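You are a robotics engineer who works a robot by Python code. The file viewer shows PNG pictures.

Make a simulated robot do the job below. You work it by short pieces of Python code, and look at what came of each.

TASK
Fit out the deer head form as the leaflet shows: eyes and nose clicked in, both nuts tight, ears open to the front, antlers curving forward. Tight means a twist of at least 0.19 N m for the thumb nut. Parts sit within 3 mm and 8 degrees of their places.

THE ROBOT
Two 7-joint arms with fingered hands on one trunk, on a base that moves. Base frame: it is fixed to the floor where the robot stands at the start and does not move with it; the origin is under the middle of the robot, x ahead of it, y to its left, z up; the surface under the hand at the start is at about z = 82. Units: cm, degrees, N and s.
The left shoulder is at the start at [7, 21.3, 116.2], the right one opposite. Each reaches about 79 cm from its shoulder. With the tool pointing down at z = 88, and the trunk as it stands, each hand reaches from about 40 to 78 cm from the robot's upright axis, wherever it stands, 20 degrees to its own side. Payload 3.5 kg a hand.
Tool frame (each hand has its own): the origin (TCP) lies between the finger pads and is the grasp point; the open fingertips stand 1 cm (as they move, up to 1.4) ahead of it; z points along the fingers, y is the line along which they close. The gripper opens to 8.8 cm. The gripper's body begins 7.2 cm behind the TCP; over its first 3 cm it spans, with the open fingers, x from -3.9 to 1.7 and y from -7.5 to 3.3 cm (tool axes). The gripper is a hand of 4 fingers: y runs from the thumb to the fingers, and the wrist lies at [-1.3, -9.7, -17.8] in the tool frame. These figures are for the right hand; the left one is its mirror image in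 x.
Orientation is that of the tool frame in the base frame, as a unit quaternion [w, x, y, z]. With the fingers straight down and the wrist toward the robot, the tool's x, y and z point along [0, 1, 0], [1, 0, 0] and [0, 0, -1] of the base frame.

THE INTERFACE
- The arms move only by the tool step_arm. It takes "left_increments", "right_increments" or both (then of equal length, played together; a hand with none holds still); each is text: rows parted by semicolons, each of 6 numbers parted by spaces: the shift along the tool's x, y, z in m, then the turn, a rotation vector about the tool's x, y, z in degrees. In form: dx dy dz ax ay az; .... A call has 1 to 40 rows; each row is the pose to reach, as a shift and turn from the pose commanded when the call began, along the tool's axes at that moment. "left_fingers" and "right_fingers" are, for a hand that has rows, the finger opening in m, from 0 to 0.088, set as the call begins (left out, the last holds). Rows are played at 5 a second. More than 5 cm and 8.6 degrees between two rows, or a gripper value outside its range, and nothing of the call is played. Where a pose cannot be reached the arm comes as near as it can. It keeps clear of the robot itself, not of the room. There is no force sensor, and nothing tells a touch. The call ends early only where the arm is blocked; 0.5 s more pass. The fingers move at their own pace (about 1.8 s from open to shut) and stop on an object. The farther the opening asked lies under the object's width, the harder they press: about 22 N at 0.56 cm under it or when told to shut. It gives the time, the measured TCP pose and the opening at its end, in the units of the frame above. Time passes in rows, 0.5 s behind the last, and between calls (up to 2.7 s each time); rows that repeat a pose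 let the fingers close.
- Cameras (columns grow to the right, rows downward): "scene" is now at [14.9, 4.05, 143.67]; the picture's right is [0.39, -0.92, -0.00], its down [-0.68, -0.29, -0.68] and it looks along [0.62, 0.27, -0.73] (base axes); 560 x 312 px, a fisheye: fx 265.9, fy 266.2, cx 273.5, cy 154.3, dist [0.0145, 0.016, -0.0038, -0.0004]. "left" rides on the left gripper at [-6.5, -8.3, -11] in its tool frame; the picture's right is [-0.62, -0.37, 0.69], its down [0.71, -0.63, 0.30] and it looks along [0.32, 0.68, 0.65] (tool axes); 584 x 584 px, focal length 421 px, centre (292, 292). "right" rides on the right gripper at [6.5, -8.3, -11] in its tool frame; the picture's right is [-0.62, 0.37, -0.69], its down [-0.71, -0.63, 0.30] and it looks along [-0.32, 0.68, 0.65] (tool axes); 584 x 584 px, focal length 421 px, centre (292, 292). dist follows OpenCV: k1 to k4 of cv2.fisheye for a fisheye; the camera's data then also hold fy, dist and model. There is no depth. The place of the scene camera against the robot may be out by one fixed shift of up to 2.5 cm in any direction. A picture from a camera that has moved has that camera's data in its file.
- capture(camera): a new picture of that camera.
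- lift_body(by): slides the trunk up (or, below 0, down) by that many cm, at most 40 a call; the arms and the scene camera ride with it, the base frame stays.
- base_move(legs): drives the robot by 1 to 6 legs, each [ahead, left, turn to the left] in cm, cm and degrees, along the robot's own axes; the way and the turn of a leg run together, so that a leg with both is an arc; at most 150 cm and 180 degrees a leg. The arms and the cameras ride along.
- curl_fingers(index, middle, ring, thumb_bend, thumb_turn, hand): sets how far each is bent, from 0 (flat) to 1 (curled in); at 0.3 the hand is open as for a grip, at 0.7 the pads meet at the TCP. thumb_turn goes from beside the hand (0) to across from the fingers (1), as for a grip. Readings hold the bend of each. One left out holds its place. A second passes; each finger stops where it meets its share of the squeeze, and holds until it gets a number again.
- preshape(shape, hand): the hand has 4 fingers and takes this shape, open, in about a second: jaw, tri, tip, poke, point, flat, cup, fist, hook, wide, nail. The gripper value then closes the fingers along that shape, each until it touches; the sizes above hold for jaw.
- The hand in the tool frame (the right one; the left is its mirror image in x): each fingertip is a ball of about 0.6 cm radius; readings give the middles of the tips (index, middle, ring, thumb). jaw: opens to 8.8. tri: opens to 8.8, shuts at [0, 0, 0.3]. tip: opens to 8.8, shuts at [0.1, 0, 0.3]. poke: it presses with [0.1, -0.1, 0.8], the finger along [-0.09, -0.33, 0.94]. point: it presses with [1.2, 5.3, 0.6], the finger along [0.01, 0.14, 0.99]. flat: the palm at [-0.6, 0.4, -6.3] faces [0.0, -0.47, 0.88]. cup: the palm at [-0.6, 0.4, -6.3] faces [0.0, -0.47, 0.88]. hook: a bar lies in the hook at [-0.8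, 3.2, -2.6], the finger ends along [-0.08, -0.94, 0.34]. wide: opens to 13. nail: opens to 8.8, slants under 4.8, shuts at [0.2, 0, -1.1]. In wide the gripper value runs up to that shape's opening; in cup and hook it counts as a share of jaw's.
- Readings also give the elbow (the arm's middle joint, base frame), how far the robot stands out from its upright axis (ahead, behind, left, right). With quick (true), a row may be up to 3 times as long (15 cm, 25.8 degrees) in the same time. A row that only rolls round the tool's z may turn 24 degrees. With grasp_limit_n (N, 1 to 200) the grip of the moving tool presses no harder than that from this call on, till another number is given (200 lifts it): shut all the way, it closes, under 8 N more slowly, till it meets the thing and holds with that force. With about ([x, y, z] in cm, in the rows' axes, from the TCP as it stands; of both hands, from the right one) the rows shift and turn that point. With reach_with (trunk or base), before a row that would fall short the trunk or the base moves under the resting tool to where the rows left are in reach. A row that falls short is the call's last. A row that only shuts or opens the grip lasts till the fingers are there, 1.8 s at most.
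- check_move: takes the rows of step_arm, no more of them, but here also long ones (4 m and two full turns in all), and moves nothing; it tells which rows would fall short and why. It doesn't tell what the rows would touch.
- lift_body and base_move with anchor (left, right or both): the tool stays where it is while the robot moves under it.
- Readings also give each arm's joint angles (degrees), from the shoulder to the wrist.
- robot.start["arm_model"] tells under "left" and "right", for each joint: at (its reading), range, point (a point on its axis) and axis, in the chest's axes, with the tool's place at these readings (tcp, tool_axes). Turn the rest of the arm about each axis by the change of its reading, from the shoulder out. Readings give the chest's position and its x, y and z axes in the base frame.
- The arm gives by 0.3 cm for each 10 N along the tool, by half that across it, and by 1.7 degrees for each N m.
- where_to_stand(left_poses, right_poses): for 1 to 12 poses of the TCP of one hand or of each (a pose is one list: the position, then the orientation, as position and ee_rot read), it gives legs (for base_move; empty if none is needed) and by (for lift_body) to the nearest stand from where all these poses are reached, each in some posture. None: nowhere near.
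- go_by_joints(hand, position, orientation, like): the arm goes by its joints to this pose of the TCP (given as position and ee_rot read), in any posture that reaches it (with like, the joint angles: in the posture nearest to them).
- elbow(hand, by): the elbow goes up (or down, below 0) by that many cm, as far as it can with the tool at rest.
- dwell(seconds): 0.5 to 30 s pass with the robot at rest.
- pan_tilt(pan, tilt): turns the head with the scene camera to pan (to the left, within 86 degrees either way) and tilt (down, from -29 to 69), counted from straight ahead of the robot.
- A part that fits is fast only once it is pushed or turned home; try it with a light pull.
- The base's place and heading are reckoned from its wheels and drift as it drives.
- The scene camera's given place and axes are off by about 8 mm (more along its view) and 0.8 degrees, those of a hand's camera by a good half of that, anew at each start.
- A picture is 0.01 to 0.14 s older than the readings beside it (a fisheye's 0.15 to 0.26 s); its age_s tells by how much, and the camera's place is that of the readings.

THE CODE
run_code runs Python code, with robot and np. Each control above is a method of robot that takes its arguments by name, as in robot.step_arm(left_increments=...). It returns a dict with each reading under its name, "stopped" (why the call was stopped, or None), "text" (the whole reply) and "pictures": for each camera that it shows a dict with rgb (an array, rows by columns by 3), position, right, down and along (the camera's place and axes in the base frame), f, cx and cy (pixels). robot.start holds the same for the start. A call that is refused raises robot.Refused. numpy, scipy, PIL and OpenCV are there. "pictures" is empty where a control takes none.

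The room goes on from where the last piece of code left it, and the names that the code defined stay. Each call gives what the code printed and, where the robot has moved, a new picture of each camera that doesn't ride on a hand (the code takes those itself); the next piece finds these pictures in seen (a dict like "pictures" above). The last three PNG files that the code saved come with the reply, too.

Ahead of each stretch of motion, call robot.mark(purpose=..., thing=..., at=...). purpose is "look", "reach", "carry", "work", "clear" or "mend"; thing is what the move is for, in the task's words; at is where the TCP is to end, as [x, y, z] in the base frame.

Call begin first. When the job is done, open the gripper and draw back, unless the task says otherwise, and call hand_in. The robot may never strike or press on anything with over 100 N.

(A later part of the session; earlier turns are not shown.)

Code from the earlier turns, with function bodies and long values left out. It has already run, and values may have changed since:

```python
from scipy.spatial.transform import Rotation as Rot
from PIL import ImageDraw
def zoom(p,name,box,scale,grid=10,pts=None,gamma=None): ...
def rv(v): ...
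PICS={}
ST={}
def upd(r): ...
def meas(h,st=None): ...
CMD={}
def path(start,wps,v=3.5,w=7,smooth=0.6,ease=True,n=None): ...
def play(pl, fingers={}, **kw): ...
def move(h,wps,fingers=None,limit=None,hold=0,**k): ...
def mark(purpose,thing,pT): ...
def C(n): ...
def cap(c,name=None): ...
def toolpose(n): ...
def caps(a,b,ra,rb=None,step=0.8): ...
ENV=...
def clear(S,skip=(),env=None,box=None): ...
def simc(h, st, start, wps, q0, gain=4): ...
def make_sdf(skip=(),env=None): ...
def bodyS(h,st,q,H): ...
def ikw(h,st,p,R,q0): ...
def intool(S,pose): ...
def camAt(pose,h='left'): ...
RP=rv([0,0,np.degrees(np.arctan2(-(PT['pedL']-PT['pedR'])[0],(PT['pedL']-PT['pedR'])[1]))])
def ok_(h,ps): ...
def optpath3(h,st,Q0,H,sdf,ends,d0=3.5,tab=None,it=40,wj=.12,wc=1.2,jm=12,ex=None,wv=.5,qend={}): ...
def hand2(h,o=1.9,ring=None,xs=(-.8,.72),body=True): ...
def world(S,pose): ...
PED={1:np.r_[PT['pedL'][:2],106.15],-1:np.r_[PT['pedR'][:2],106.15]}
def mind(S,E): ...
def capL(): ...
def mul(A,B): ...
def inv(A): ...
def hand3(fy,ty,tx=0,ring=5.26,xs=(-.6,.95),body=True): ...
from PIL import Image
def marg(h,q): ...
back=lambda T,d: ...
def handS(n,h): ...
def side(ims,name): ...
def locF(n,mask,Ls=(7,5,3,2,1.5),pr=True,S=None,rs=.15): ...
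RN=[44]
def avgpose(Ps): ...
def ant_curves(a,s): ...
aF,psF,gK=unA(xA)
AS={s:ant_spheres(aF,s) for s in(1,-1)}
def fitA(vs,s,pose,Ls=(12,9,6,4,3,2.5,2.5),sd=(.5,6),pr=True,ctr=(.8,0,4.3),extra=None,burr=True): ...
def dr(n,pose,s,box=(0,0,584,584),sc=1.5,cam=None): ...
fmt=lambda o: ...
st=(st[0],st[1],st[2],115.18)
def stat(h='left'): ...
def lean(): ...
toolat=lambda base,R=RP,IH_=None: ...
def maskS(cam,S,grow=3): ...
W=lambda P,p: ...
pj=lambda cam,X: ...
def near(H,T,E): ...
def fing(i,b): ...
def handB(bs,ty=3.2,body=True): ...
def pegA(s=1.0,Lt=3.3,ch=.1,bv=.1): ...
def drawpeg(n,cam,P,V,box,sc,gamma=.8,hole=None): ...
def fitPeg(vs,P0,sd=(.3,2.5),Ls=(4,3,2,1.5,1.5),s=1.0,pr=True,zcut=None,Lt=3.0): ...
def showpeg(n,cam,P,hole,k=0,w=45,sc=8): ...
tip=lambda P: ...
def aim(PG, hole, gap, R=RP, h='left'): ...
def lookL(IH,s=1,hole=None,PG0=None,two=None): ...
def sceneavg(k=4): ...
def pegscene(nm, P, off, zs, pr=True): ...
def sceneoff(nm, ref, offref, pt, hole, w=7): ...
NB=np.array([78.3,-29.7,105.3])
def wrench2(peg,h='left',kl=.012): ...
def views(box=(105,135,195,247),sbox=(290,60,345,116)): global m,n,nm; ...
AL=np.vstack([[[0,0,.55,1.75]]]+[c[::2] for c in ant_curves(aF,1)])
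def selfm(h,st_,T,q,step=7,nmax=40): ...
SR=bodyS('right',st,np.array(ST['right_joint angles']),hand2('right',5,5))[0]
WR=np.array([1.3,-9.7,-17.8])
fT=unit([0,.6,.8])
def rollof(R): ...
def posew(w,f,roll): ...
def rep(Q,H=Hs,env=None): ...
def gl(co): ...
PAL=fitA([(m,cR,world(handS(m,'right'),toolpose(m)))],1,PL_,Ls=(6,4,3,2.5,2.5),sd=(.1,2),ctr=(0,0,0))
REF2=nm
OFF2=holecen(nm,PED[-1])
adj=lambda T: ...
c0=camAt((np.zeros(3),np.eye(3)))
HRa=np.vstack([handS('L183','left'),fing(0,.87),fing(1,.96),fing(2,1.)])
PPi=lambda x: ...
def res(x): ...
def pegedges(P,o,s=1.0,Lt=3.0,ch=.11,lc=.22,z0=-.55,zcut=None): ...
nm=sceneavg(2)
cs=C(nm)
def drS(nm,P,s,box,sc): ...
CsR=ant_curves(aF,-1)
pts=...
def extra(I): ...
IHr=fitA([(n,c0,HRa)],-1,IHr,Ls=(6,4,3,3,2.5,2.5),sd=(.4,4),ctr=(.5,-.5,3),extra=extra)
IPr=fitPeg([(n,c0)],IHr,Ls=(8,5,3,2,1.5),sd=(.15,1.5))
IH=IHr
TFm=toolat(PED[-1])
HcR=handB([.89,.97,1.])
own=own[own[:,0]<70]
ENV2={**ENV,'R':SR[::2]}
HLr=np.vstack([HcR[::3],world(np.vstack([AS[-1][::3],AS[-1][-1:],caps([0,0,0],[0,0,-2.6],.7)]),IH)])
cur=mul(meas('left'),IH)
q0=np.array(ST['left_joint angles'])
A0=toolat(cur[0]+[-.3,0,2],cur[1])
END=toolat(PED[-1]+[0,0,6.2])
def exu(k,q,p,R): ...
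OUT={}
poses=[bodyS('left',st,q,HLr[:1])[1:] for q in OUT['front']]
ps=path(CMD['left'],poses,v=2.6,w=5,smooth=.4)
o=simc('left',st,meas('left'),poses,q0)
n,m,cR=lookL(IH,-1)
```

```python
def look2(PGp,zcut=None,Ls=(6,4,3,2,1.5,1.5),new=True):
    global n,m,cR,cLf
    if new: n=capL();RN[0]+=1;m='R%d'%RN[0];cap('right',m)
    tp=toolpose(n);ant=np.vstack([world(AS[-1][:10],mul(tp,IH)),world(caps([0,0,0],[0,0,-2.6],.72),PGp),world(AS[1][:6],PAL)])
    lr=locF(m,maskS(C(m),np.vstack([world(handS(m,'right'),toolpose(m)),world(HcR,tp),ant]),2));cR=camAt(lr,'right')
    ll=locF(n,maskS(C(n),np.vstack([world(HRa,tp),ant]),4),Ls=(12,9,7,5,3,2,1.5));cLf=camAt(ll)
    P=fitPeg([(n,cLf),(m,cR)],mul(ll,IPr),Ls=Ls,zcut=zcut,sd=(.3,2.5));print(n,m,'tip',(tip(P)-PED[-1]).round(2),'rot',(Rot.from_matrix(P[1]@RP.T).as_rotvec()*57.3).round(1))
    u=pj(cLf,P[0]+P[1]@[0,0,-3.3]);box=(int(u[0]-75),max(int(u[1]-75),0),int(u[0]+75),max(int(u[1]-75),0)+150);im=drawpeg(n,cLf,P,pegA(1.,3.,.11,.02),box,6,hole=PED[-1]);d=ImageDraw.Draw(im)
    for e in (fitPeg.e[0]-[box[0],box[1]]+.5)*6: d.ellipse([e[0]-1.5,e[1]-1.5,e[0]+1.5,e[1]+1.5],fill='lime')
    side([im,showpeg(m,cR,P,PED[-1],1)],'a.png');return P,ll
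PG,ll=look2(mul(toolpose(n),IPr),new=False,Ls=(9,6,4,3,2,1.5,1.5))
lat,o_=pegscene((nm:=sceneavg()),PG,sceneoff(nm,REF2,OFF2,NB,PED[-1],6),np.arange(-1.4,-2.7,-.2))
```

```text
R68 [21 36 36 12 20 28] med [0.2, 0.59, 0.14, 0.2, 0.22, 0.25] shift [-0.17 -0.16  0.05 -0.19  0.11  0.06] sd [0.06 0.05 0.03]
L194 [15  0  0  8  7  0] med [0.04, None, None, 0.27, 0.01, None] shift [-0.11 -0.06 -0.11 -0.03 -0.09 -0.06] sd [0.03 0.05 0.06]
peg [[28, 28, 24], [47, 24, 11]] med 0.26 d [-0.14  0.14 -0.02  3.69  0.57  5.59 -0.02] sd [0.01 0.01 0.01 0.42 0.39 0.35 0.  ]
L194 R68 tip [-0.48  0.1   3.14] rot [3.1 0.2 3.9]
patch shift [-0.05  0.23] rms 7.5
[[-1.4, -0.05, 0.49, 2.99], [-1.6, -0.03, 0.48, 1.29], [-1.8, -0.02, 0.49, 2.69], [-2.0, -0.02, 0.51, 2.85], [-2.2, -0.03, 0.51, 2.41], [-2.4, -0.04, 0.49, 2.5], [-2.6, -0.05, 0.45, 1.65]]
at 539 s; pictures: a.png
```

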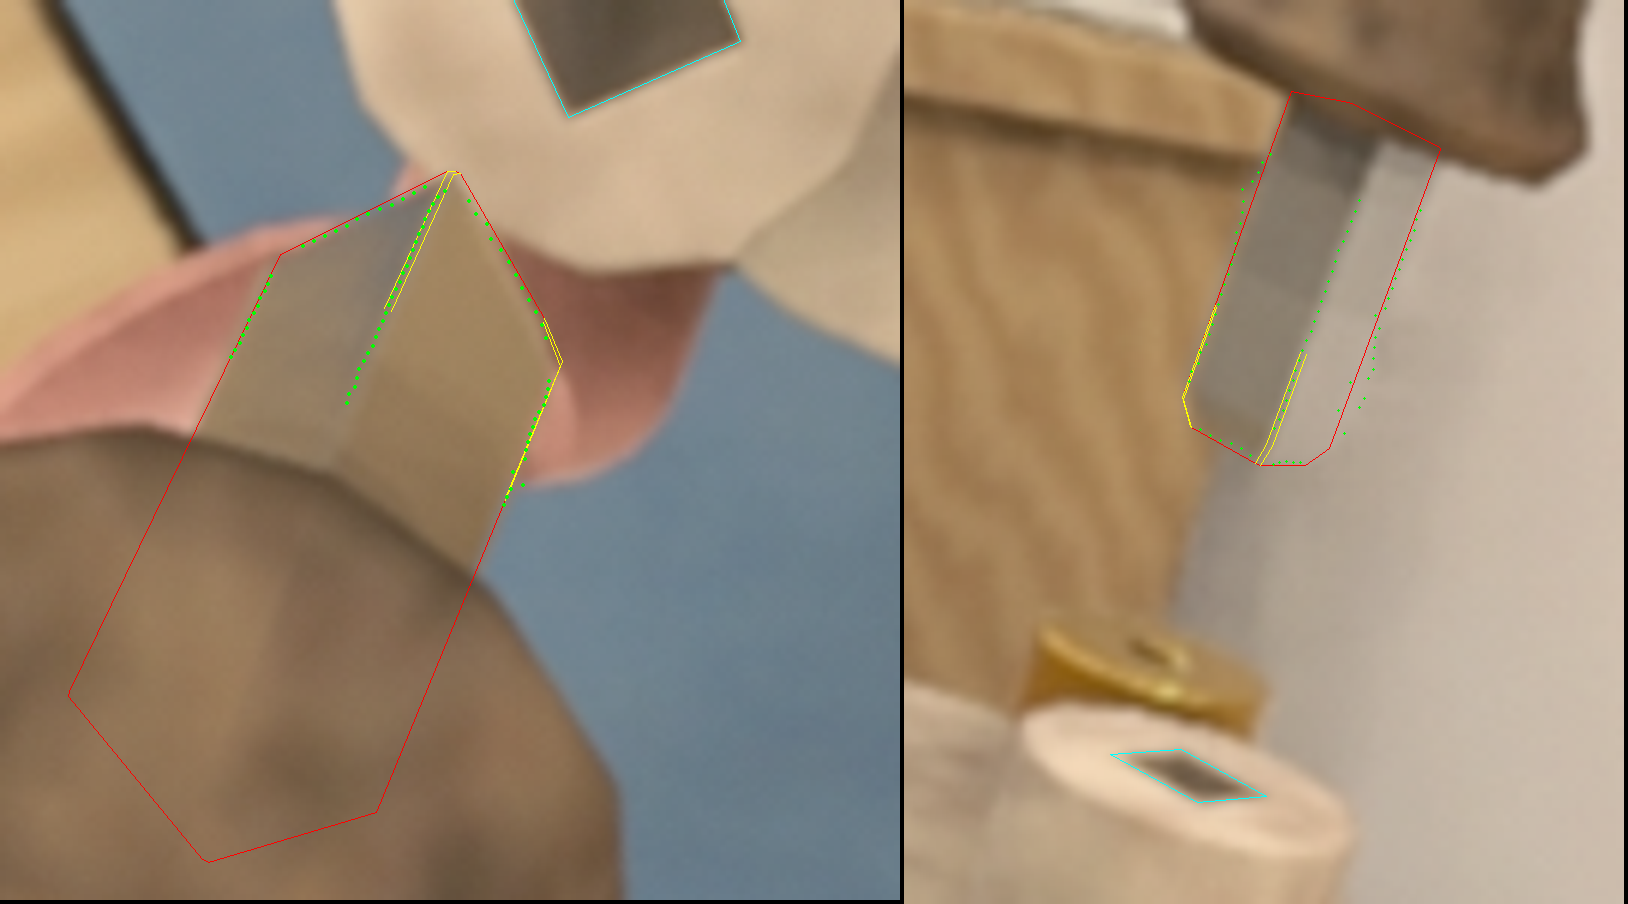

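```python
IPr=mul(inv(ll),PG);T1=aim(PG,PED[-1],.45);T3=aim(PG,PED[-1],-3.5)
o=simc('left',st,meas('left'),[T1,T3],np.array(ST['left_joint angles']));S=bodyS('left',st,o[-1][0],HcR)[0];print(o[-1],fmt({k:v for k,v in clear(S,env=ENV2).items() if v<6}))
r=move('left',[T1],v=.9,w=2);stat();print(lean())
PG,ll=look2((PED[-1]+[0,0,3.45],RP))
```

```text
(array([ 130.57,   -2.16,  -14.7 ,   69.73,  -14.5 ,   -4.54, -113.42]), np.float64(0.008978058223461038)) {'plate': 3.1, 'top': 3.0, 'earR': 3.1, 'antL': 2.8}
left at [ 81.29 -34.82 114.1 ] err [-0.17  0.04 -0.05] rot err [ 0.12 -0.28  0.21] open 2.0 q [134.8, -3.8, -17.8, 69.3, -17.4, -8.4, -110.8]
541.0 [0.91, 0.97, 1.0, 0.4, 1.0] [[-1.08, -2.81, -3.09], [0.71, -1.13, -4.53], [2.02, -1.71, -5.48], [0.08, -2.91, 0.3]] defl [-0.17  0.04 -0.05] [ 0.12 -0.28  0.21]
[ 0.26 -0.08]
R69 [21 36 36  8  7 25] med [0.17, 0.57, 0.12, 0.24, 0.23, 0.35] shift [-0.18 -0.15  0.06 -0.21  0.11  0.02] sd [0.06 0.05 0.04]
L195 [12  0  0  7  8  0] med [0.28, None, None, 0.28, 0.03, None] shift [-0.12 -0.22 -0.17 -0.01 -0.08 -0.03] sd [0.02 0.04 0.04]
peg [[32, 29, 21], [46, 24, 12]] med 0.14 d [-0.07  0.07  0.06 -0.06  1.3  -1.1  -0.03] sd [0.01 0.01 0.01 0.38 0.36 0.34 0.  ]
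L195 R69 tip [-0.07  0.08  0.39] rot [-0.   1.3 -0.6]
at 541 s; pictures: scene, a.png
```

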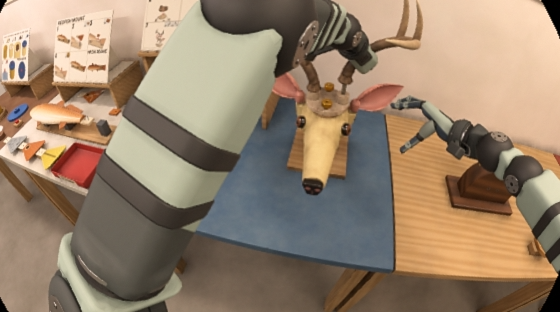

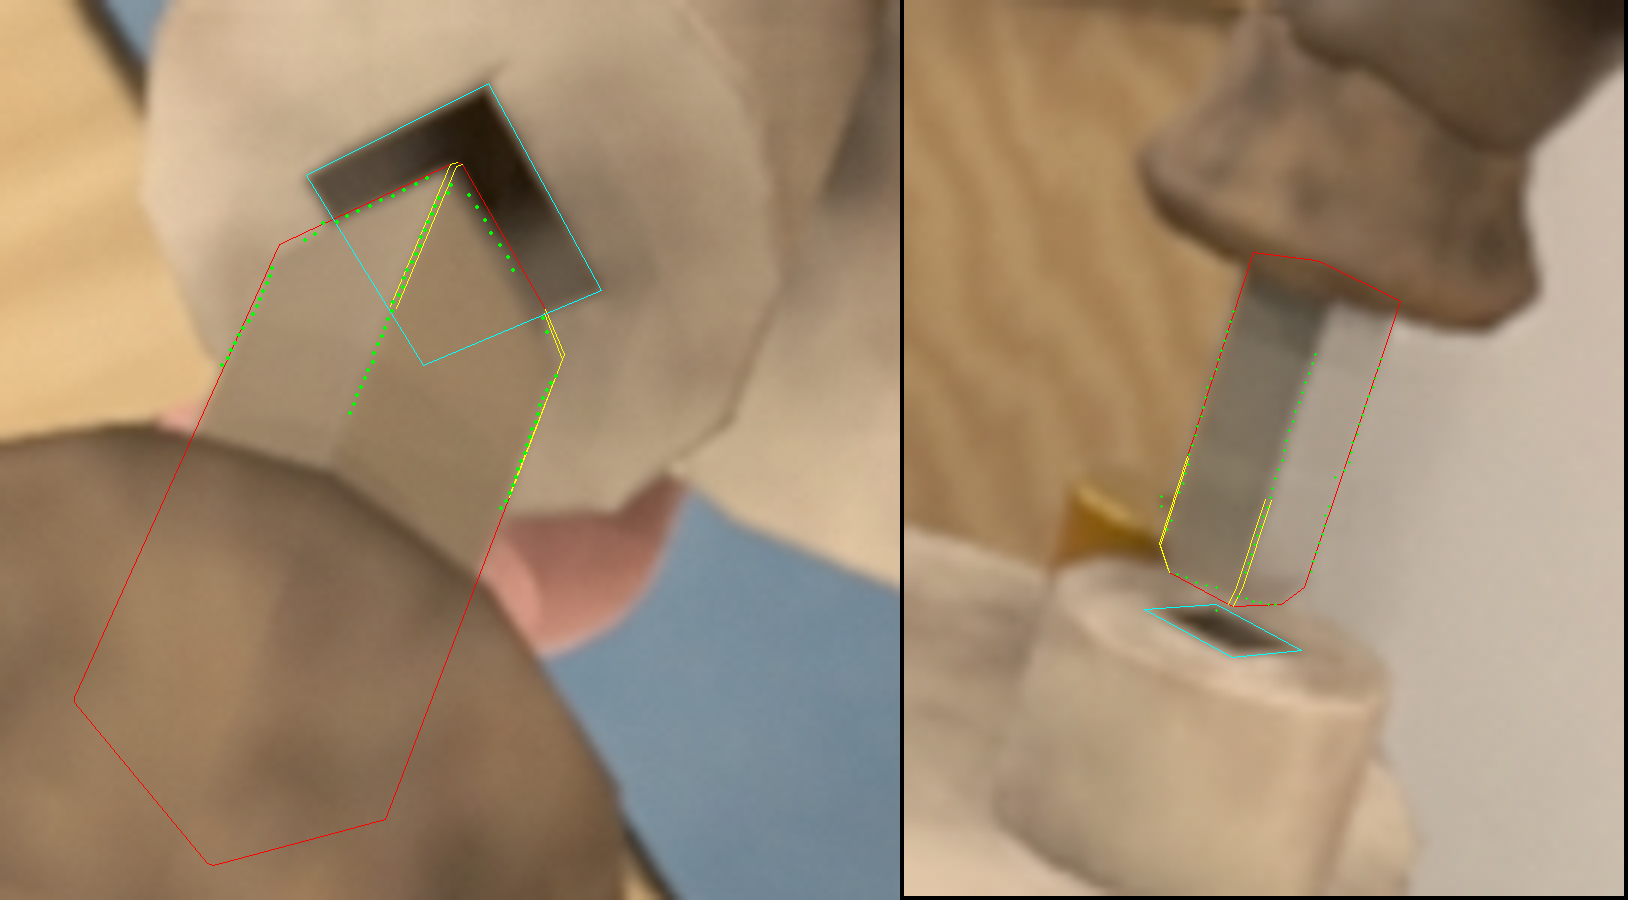

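```python
LB=lean().copy();RB=np.array([.14,-.24,0]);Rt=avgpose([(np.zeros(3),RP),(np.zeros(3),RP),(np.zeros(3),PG[1])])[1]
T1=aim(PG,PED[-1],.2,R=Rt);T2=aim(PG,PED[-1],-.7,R=Rt);mark('work','right antler',T1[0]-[0,0,3.2])
ps=path(CMD['left'],[T1],v=.15,w=.6,ease=False)+path(T1,[T2],v=.22,ease=False)
r=play({'left':ps},{'left':None});stat();wrench2(PED[-1]-[0,0,.3]);views(box=(175,170,265,282),sbox=(318,62,373,118))
```

```text
left at [ 81.22 -34.88 113.  ] err [-0.21  0.01 -0.16] rot err [ 0.09 -0.1  -0.01] open 2.01 q [134.1, -4.3, -17.9, 70.8, -16.9, -5.6, -111.0]
542.8 [0.91, 0.97, 1.0, 0.4, 1.0] [[-1.08, -2.81, -3.09], [0.71, -1.13, -4.53], [2.02, -1.71, -5.48], [0.08, -2.91, 0.3]] defl [-0.21  0.01 -0.16] [ 0.09 -0.1  -0.01]
F [-0.  -0.6 -0.4] Mpeg [ 0.02  0.1  -0.05]
at 543 s; pictures: scene, a.png, b.png
```

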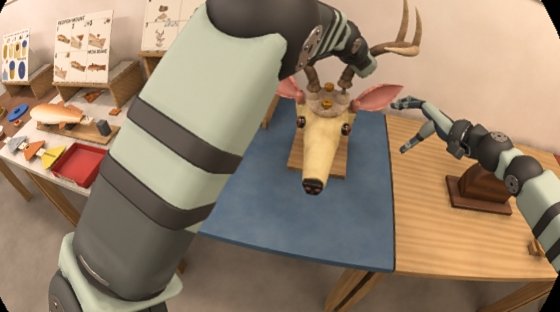

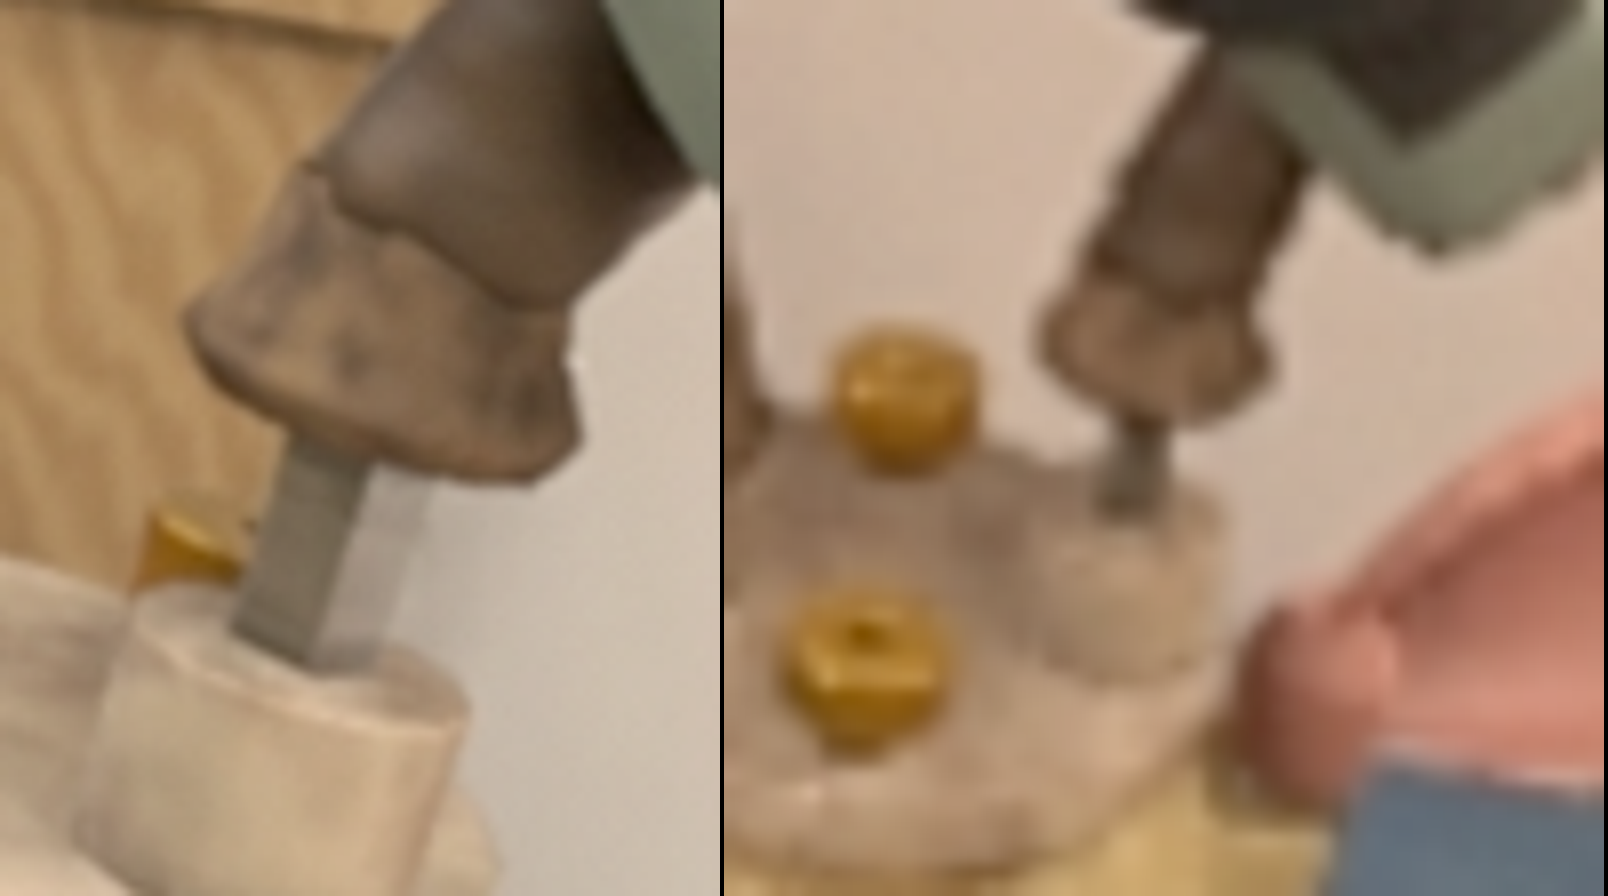

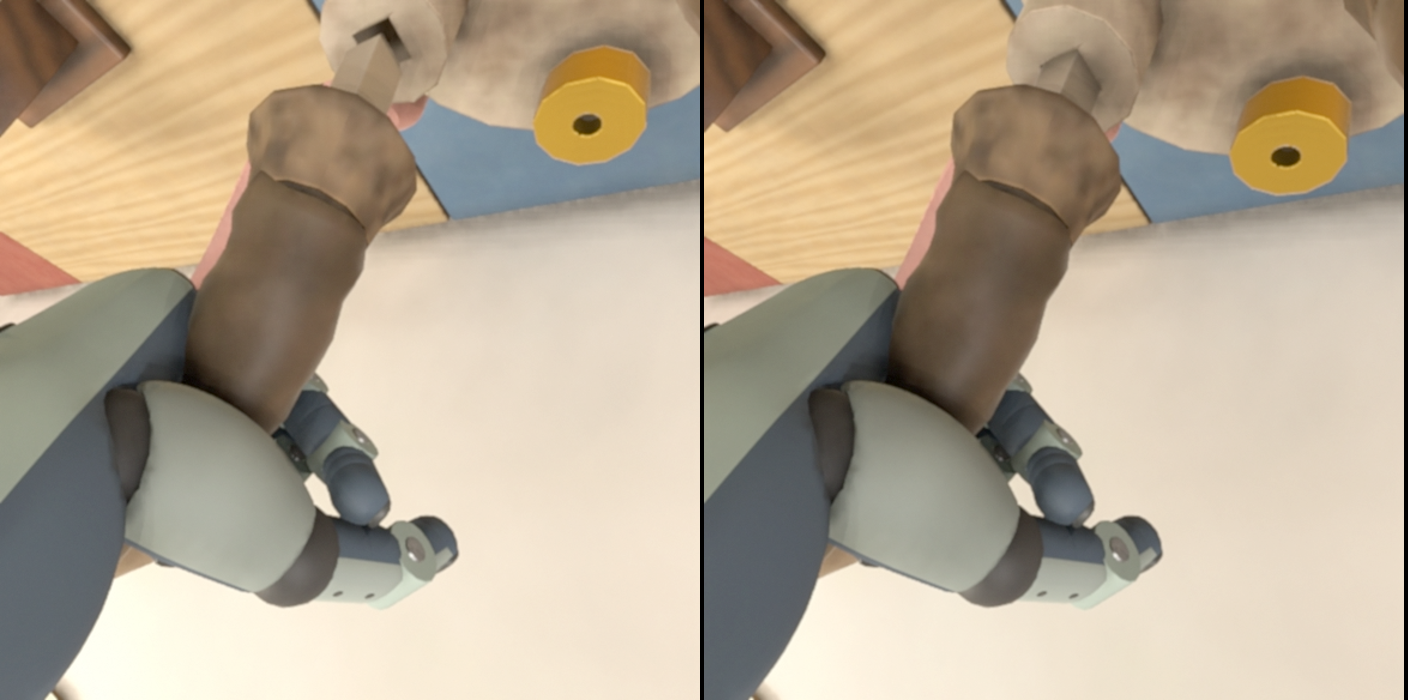

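```python
c,Rc=CMD['left'];z0=meas('left')[0][2];r=move('left',[(c+[0,0,-2.65],Rc)],v=.35,w=1);stat();wrench2(PED[-1]-[0,0,1.5]);views(box=(175,190,265,302),sbox=(318,62,373,118));print(meas('left')[0][2]-z0)
```

```text
left at [ 81.11 -34.99 110.66] err [-0.32 -0.09  0.15] rot err [ 0.04  0.09 -0.02] open 2.25 q [132.1, -3.8, -16.4, 71.8, -15.4, -2.9, -112.0]
545.2 [0.92, 0.97, 1.0, 0.4, 1.0] [[-0.94, -2.78, -3.25], [0.8, -1.08, -4.4], [1.96, -1.71, -5.57], [0.08, -2.91, 0.3]] defl [-0.32 -0.09  0.15] [ 0.04  0.09 -0.02]
F [-0.1 -1.3  4.4] Mpeg [-0.06 -0.08 -0.1 ]
-2.3400000000000034
at 545 s; pictures: scene, a.png, b.png
```

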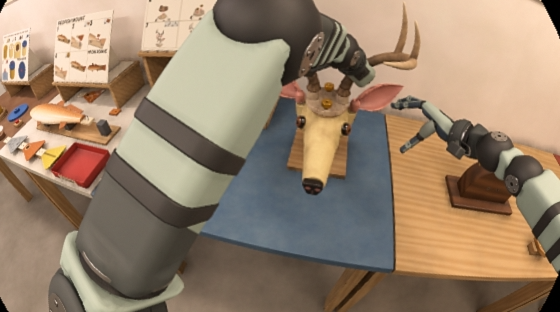

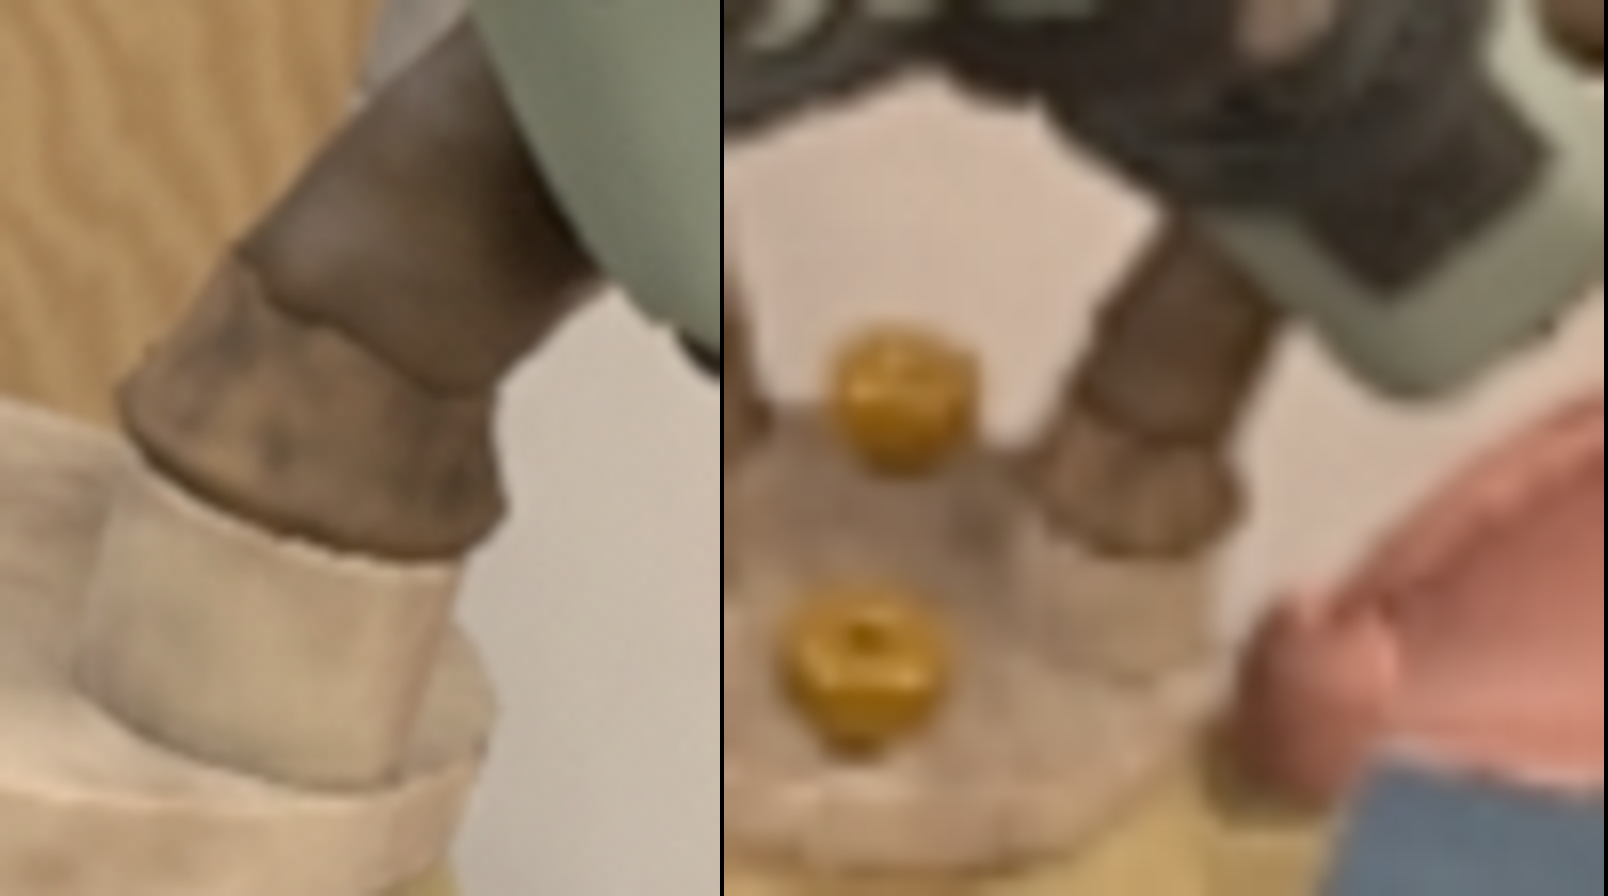

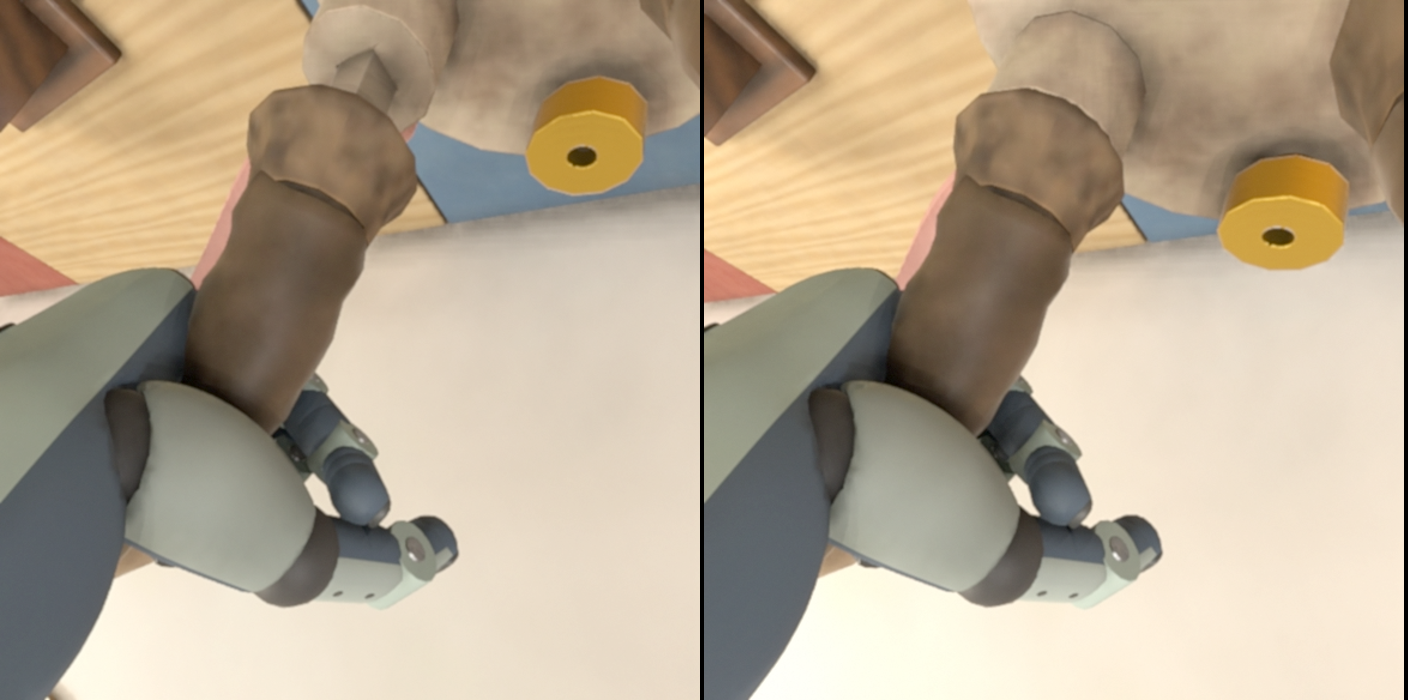

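```python
tp=toolpose(n);ant=np.vstack([world(AS[-1][:10],(PED[-1],RP)),world(AS[1][:6],PAL)])
lr=locF(m,maskS(C(m),np.vstack([world(handS(m,'right'),toolpose(m)),world(HcR,tp),ant]),2));cR=camAt(lr,'right')
PAR=fitA([(m,cR,np.vstack([world(handS(m,'right'),toolpose(m)),world(HcR,tp)]))],-1,(PED[-1],RP),Ls=(8,6,4,3,2.5,2.5),sd=(.1,2),ctr=(0,0,0));print(PAR[0]-PED[-1],Rot.from_matrix(PAR[1]@RP.T).as_rotvec()*57.3)
ARs=world(np.vstack([[[0,0,.55,1.75]]]+[c[::2] for c in ant_curves(aF,-1)]),PAR);ENV['antR']=ARs;ENV2={**ENV,'R':SR[::2]}
TT=(tp[0]+[-.12,-.2,-.15],tp[1]);print(intool(world(CsR[0][10:60:6],PAR),TT).round(2).tolist())
for i in range(3): print(i,[(b,near(fing(i,b),TT,ENV['earR'])[0]) for b in(.87,.7,.6,.5,.4)])
Hrel=handB([.45]*3,3.5);q0=np.array(ST['left_joint angles'])
for up in(0,.15,-.15):
    print('up',up)
    for d in(0,1.5,3,4.5,6,7.5,10,14):
        T=back(TT,d);T=(T[0]+[0,0,up*d],T[1]);S=bodyS('left',st,ikw('left',st,*T,q0),Hrel)[0];print('   ',d,near(Hrel,T,ARs)[:2],fmt({k:v for k,v in clear(S,skip=('antR',),env=ENV2).items() if v<4}),'arm-antR %.1f'%mind(S[len(Hrel):],ARs))
```

```text
R71 [21 36 36  0  0 27] med [0.06, 0.38, 0.13, None, None, 0.4] shift [-0.15 -0.11  0.02 -0.2   0.13 -0.01] sd [0.07 0.06 0.04]
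[187] med px [0.33] d [-0.08 -0.05 -0.02 -0.69  0.7  -0.75] sd [0.03 0.02 0.01 0.05 0.11 0.15]
[-0.08 -0.05 -0.02] [-0.69  0.7  -0.75]
[[-3.63, 0.21, -5.55, 1.3], [-2.77, -0.14, -5.54, 1.28], [-1.81, -0.42, -5.52, 1.27], [-0.79, -0.58, -5.49, 1.26], [0.22, -0.65, -5.47, 1.26], [1.14, -0.66, -5.45, 1.25], [1.92, -0.64, -5.43, 1.23], [2.63, -0.59, -5.46, 1.21], [3.36, -0.49, -5.56, 1.2]]
0 [(0.87, 2.93), (0.7, 1.9), (0.6, 1.5), (0.5, 1.11), (0.4, 0.73)]
1 [(0.87, 3.05), (0.7, 2.05), (0.6, 1.65), (0.5, 1.27), (0.4, 0.88)]
2 [(0.87, 3.43), (0.7, 2.48), (0.6, 2.13), (0.5, 1.81), (0.4, 1.39)]
up 0
    0 (-1.19, [-0.2, -2.4, -5.7, 1.6]) {'plate': 3.4, 'top': 3.3, 'earR': 0.9, 'antL': 3.4} arm-antR 5.5
    1.5 (-1.06, [-0.2, -2.4, -5.7, 1.6]) {'plate': 3.5, 'top': 3.4, 'earR': 1.2} arm-antR 4.7
    3 (-0.22, [-0.2, -2.6, -5.4, 1.5]) {'plate': 3.8, 'top': 3.6, 'earR': 1.5} arm-antR 4.0
    4.5 (0.47, [-0.1, -3.7, -3.0, 0.9]) {'plate': 3.9, 'top': 3.7, 'earR': 2.1} arm-antR 3.4
    6 (0.51, [0.0, -3.8, -1.4, 0.8]) {'plate': 4.0, 'top': 3.9, 'earR': 3.1, 'R': 3.5} arm-antR 3.1
    7.5 (0.46, [0.0, -3.5, 0.3, 0.6]) {'R': 2.9} arm-antR 3.1
    10 (1.58, [0.0, -3.5, 0.3, 0.6]) {'R': 2.0} arm-antR 3.8
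    14 (1.75, [1.2, -5.2, -11.6, 3.1]) {'R': 1.7} arm-antR 6.2
up 0.15
    0 (-1.19, [-0.2, -2.4, -5.7, 1.6]) {'plate': 3.4, 'top': 3.3, 'earR': 0.9, 'antL': 3.4} arm-antR 5.5
    1.5 (-1.1, [-0.2, -2.4, -5.7, 1.6]) {'plate': 3.7, 'top': 3.6, 'earR': 1.3} arm-antR 4.7
    3 (-0.34, [-0.2, -2.6, -5.4, 1.5]) {'top': 3.9, 'earR': 1.8} arm-antR 4.0
    4.5 (0.4, [-0.1, -3.7, -3.0, 0.9]) {'earR': 2.5} arm-antR 3.3
    6 (0.42, [0.0, -3.8, -1.4, 0.8]) {'earR': 3.6, 'R': 3.9} arm-antR 3.0
    7.5 (0.38, [0.0, -3.5, 0.3, 0.6]) {'R': 3.6} arm-antR 3.1
    10 (1.11, [1.2, -6.3, -13.2, 3.2]) {'R': 2.8} arm-antR 3.9
    14 (0.67, [1.2, -5.2, -11.6, 3.1]) {'R': 3.0} arm-antR 6.6
up -0.15
    0 (-1.19, [-0.2, -2.4, -5.7, 1.6]) {'plate': 3.4, 'top': 3.3, 'earR': 0.9, 'antL': 3.4} arm-antR 5.5
    1.5 (-1.01, [-0.2, -2.4, -5.7, 1.6]) {'plate': 3.4, 'top': 3.3, 'earR': 1.1} arm-antR 4.8
    3 (-0.09, [-0.2, -2.6, -5.4, 1.5]) {'plate': 3.5, 'top': 3.4, 'earR': 1.2} arm-antR 4.1
    4.5 (0.52, [-0.0, -3.8, -2.5, 0.8]) {'plate': 3.5, 'top': 3.3, 'earR': 1.7} arm-antR 3.5
    6 (0.38, [0.0, -3.5, 0.3, 0.6]) {'plate': 3.5, 'top': 3.3, 'earR': 2.7, 'R': 3.2} arm-antR 3.2
    7.5 (0.58, [0.0, -3.5, 0.3, 0.6]) {'plate': 3.7, 'top': 3.5, 'earR': 3.9, 'R': 2.5} arm-antR 3.2
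    10 (1.97, [0.0, -3.5, 0.3, 0.6]) {'R': 1.7} arm-antR 3.9
    14 (3.31, [1.2, -5.7, -12.4, 3.1]) {'R': 1.3} arm-antR 6.2
at 545 s; pictures: none, as the robot has not moved
```

```python
c,Rc=CMD['left'];c0_=(c+[0,0,.2],Rc);ysh=lambda T,y:(T[0]+T[1]@[0,y,0],T[1])
outw=[ysh(back(c0_,2.5),-.3),ysh(back(c0_,5),-.6),(ysh(back(c0_,7.5),-.6)[0]+[0,0,-.4],Rc)]
Hrel=handB([.5]*3,5.);dtrue=TT[0]-c
for T in [c0_]+outw: T2=(T[0]+dtrue,T[1]);print(near(Hrel,T2,ARs)[:2],near(Hrel,T2,ENV['earR'])[0],near(Hrel,T2,ENV['antL'])[0])
Rend=(CMD['right'][0]+[-9,-8,1],CMD['right'][1]);qr=simc('right',st,meas('right'),[Rend],np.array(ST['right_joint angles']));print(qr[-1]);SR2=bodyS('right',st,qr[-1][0],hand2('right',5,5))[0];print(fmt({k:v for k,v in clear(SR2).items() if v<14}))
SRm=bodyS('right',st,qr[len(qr)//2][0],hand2('right',5,5))[0];ENV2={**ENV,'R':SRm[::2]}
qa=simc('left',st,meas('left'),outw,q0)[-1][0];ENDL=(np.array([55,-3,103.]),rv([0,0,20])@Rc)
o=simc('left',st,outw[-1],[(np.array([65,-31,110.]),Rc),(np.array([60,-22,109.]),rv([0,0,8])@Rc),ENDL],qa);Q0=np.array([qa]+[q for q,e in o]);Q0=Q0[np.linspace(0,len(Q0)-1,10).round().astype(int)]
Q=optpath3('left',st,Q0,Hrel[::3],make_sdf((),ENV2),{0:(*outw[-1],15,5),9:(*ENDL,3,.1)},d0=4.5,it=60,jm=15,wv=.3,qend={0:qa});rep(Q,Hrel[::3])
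```

```text
(-1.15, [-0.2, -2.2, -6.2, 1.5]) 1.23 3.35
(-0.5, [-0.2, -2.4, -5.7, 1.6]) 2.18 5.49
(0.89, [-0.5, 2.8, 0.2, 0.6]) 3.4 6.56
(1.49, [-0.5, 2.8, 0.2, 0.6]) 4.88 6.69
(array([103.39,  38.43,  73.11,  87.99,   5.25, -21.95, -52.62]), np.float64(8.341042841207965e-05))
{'antR': 12.2}
[ 145.   -9.  -12.   93.  -12.    5. -113.] [ 73.7 -35.4 111.9] antR 2.1 [ 32. -25. 138.] [ 57. -31. 123.]
[ 150.   -8.  -14.  102.  -17.    5. -114.] [ 70.3 -33.2 110.6] antR 3.7 [ 31. -24. 139.] [ 54. -29. 123.]
[ 153.   -8.  -17.  110.  -22.    5. -116.] [ 67.3 -30.6 109.3] top 3.8 [ 30. -24. 140.] [ 52. -26. 122.]
[ 155.   -8.  -22.  115.  -27.    4. -118.] [ 65.  -27.5 107.9] antL 4.0 [ 29. -23. 141.] [ 51. -23. 122.]
[ 155.   -8.  -27.  120.  -31.    4. -121.] [ 63.1 -23.9 106.6] antL 4.2 [ 29. -22. 141.] [ 50. -20. 121.]
[ 155.   -7.  -34.  123.  -35.    2. -124.] [ 61.5 -20.1 105.5] antL 5.4 [ 29. -22. 141.] [ 49. -17. 121.]
[ 155.   -5.  -40.  126.  -38.    1. -128.] [ 60.  -16.  104.6] antL 7.3 [ 29. -21. 141.] [ 48. -14. 120.]
[ 155.   -3.  -47.  128.  -41.   -1. -131.] [ 58.5 -11.7 104. ] antL 9.8 [ 30. -19. 141.] [ 47. -10. 120.]
[ 155.   -0.  -55.  129.  -43.   -3. -135.] [ 56.9  -7.4 103.4] antL 12.8 [ 30. -18. 141.] [ 45.  -7. 120.]
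[ 154.    3.  -62.  130.  -45.   -4. -139.] [ 55.1  -3.  103. ] antL 16.2 [ 31. -16. 141.] [ 44.  -3. 120.]
at 545 s; pictures: none, as the robot has not moved
```

```python
mark('clear','right antler',ENDL[0])
r=upd(robot.curl_fingers(index=.5,middle=.5,ring=.5,thumb_bend=.3,hand='left'));stat()
if max(ST['left_bend'][:3])>.66: r=upd(robot.dwell(seconds=.8));stat()
n=capL();Image.fromarray(PICS[n]['rgb']).save('a.png');print(lean()-LB)
```

```text
547.2 [0.57, 0.64, 0.72, 0.35, 1.0] [[-0.45, 2.11, 0.33], [0.8, 1.85, -0.49], [2.18, 0.71, -0.88], [1.12, -4.89, -0.02]] defl [-0.27  0.06 -0.15] [ 0.26 -0.2  -0.05]
548.0 [0.5, 0.52, 0.52, 0.36, 1.0] [[-0.55, 2.75, 0.28], [0.91, 2.67, 0.19], [2.28, 2.74, -0.1], [1.12, -4.89, -0.02]] defl [-0.28  0.05 -0.14] [ 0.26 -0.2  -0.05]
[-0.04 -0.02]
at 548 s; pictures: scene, a.png
```

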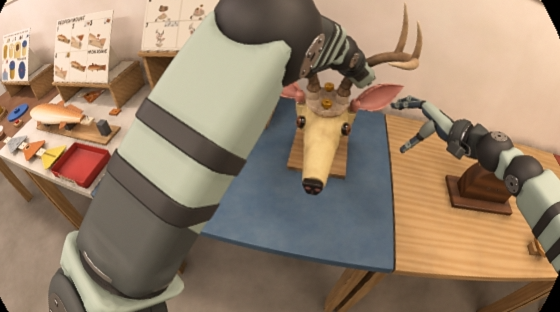

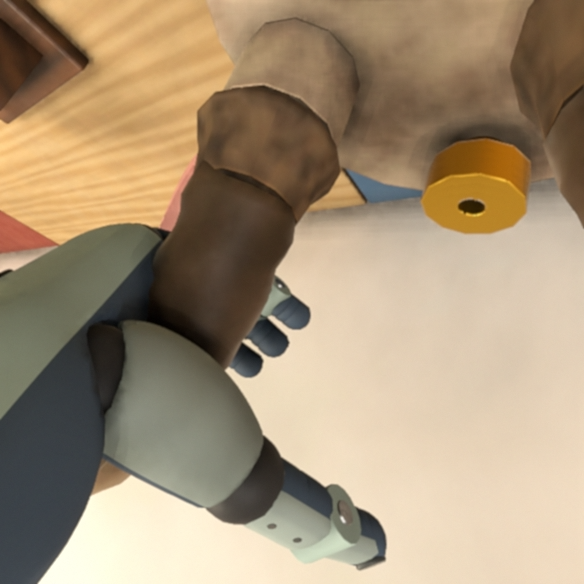

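```python
Hact=hand3(2.7,4.9,1.12,2.74,(-.55,.91),body=False);c0_=(c+[0,0,.05],Rc)
outw=[ysh(back(c0_,2.5),-.3),(ysh(back(c0_,5),-.5)[0]+[0,0,-.2],Rc),(ysh(back(c0_,7.5),-.5)[0]+[0,0,-.4],Rc)]
poses=[bodyS('left',st,q,Hrel[:1])[1:] for q in Q];poses=[(p+outw[-1][0]-poses[0][0],R) for p,R in poses]
p1=path(CMD['left'],outw,v=1.5,ease=False);p1=[avgpose([CMD['left'],p1[0]])]+p1
p2=path(outw[-1],poses[1:],v=3.,w=5,smooth=.3,ease=False);p2=p2[:-1]+[avgpose([p2[-2],p2[-1]]),p2[-1]];psL=p1+p2
print([(near(Hact,(p+dtrue,R),ARs)[0]) for p,R in psL[:10]])
psR=path(CMD['right'],[Rend],n=10);psR+=[psR[-1]]*(len(psL)-len(psR));ok_('left',psL);ok_('right',psR)
assert min(near(Hact,(p+dtrue,R),ARs)[0] for p,R in psL[3:10])>.3
r=play({'left':psL,'right':psR},{'left':None,'right':None});stat()
RN[0]+=1;m='R%d'%RN[0];cap('right',m);nm=sceneavg(2)
side([zoom(PICS[m],None,(0,0,584,584),1.5,0,gamma=.85),zoom(PICS[nm],None,(235,0,435,205),4.27,0,gamma=.85)],'a.png')
```

```text
[-1.14, -0.98, -0.14, 0.89, 0.89, 0.93, 2.11, 3.12, 4.49, 5.79]
left at [ 55.46  -3.22 102.85] err [-0.11 -0.03 -0.12] rot err [ 0.4  -0.18 -0.04] open 6.34 q [156.8, 4.4, -59.3, 129.9, -40.9, -4.1, -139.5]
right at [ 54.22 -53.89 108.57] err [-0.27 -0.27 -0.15] rot err [0.07 0.08 0.04] open 8.7 q [104.7, 38.9, 71.5, 88.9, 4.0, -21.8, -51.8]
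553.3 [0.5, 0.5, 0.5, 0.36, 1.0] [[-0.55, 2.75, 0.28], [0.96, 2.83, 0.36], [2.3, 2.78, -0.01], [1.12, -4.89, -0.02]] defl [-0.11 -0.03 -0.12] [ 0.4  -0.18 -0.04]
at 553 s; pictures: scene, a.png
```

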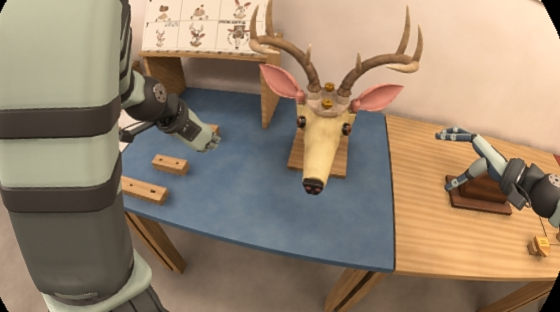

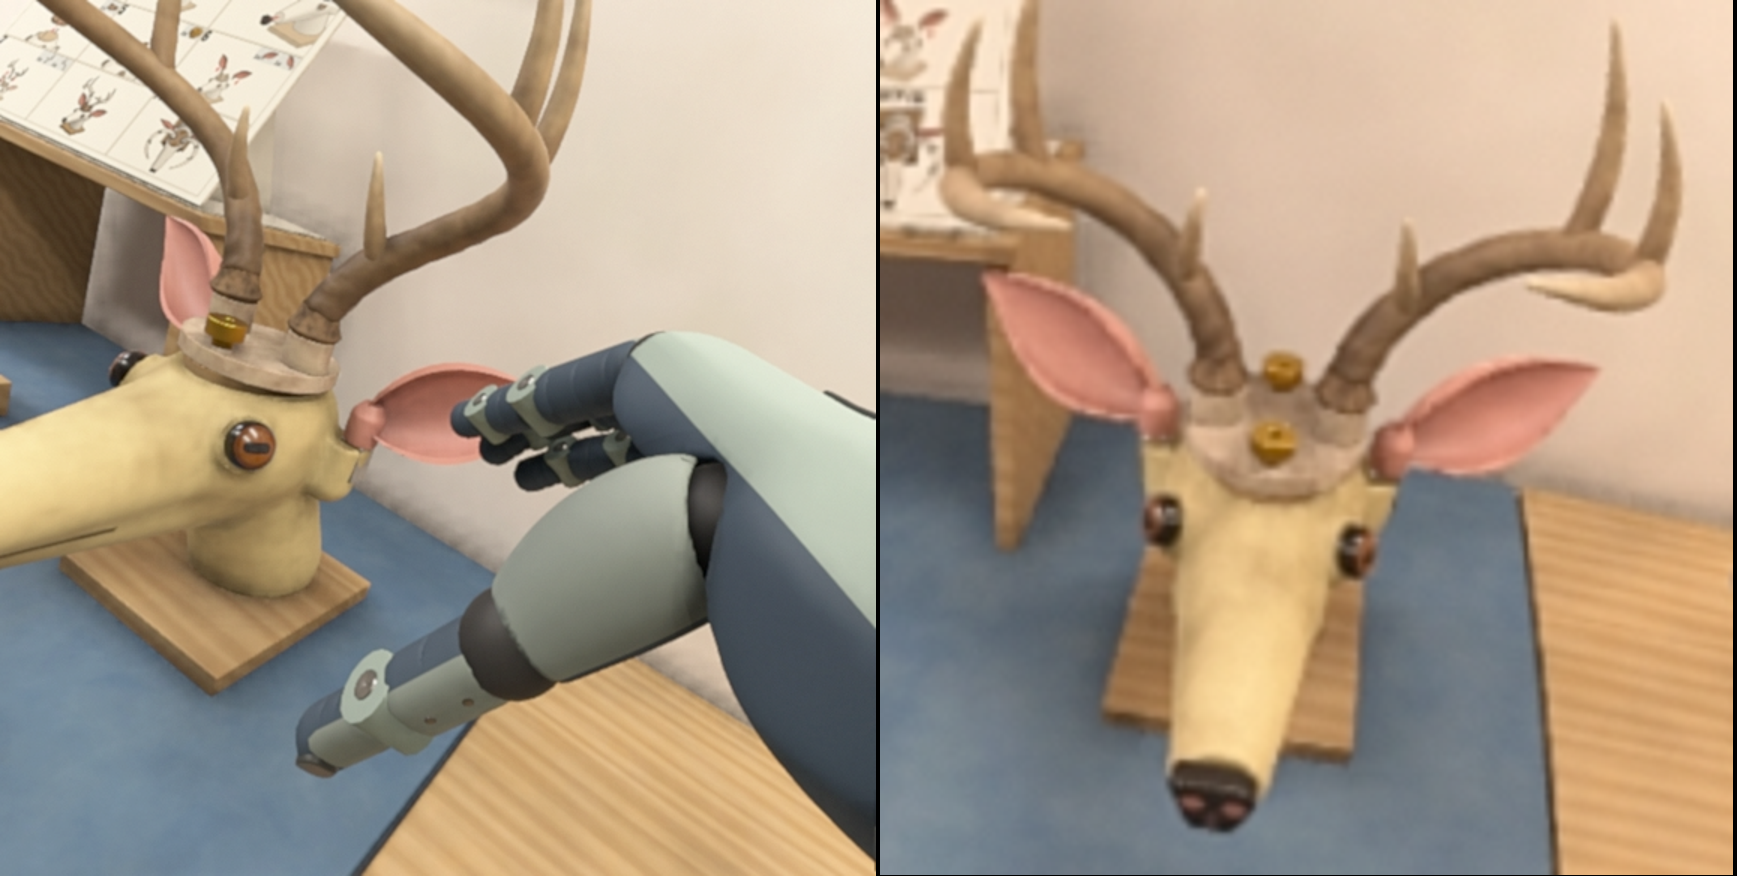

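```python
HSr=world(handS(m,'right'),toolpose(m));ant=np.vstack([world(AS[-1][:10],PAR),world(AS[1][:6],PAL)])
lr=locF(m,maskS(C(m),np.vstack([HSr,ant]),2));cR=camAt(lr,'right')
for s_,P_,oth in((1,PAL,ARs),(-1,PAR,np.zeros((0,4)))):
    F_=fitA([(m,cR,np.vstack([HSr,oth]))],s_,P_,Ls=(6,4,3,2.5,2.5),sd=(.1,2),ctr=(0,0,0));print(s_,(F_[0]-PED[s_]).round(2),(Rot.from_matrix(F_[1]@RP.T).as_rotvec()*57.3).round(1))
for k,pt_ in(('earL',[79,-14,106]),('earR',[79,-46,106]),('nose',[54.5,-30,97])): print(k,end=' ');sceneoff(nm,REF2,np.zeros(2),np.array(pt_,float),None,9)
side([zoom(PICS[m],None,(110,170,290,340),5,0,gamma=.75),zoom(PICS['R67'],None,(220,290,320,400),7.7,0,gamma=.75)],'a.png')
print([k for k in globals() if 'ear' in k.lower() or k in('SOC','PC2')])
```

```text
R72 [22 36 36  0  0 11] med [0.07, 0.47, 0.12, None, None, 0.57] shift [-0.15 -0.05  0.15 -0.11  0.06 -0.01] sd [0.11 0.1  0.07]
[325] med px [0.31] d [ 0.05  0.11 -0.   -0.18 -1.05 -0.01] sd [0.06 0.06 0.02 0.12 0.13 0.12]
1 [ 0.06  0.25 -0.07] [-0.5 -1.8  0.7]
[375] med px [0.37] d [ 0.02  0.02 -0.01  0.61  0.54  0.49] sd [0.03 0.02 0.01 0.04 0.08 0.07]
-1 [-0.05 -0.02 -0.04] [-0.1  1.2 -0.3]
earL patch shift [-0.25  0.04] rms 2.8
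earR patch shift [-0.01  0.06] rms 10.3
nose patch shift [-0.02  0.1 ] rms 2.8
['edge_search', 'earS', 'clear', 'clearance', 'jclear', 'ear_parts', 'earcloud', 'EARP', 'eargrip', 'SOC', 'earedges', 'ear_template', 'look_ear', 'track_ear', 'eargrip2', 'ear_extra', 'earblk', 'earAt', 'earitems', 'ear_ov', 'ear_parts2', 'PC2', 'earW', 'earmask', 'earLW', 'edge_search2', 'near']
at 553 s; pictures: a.png
```

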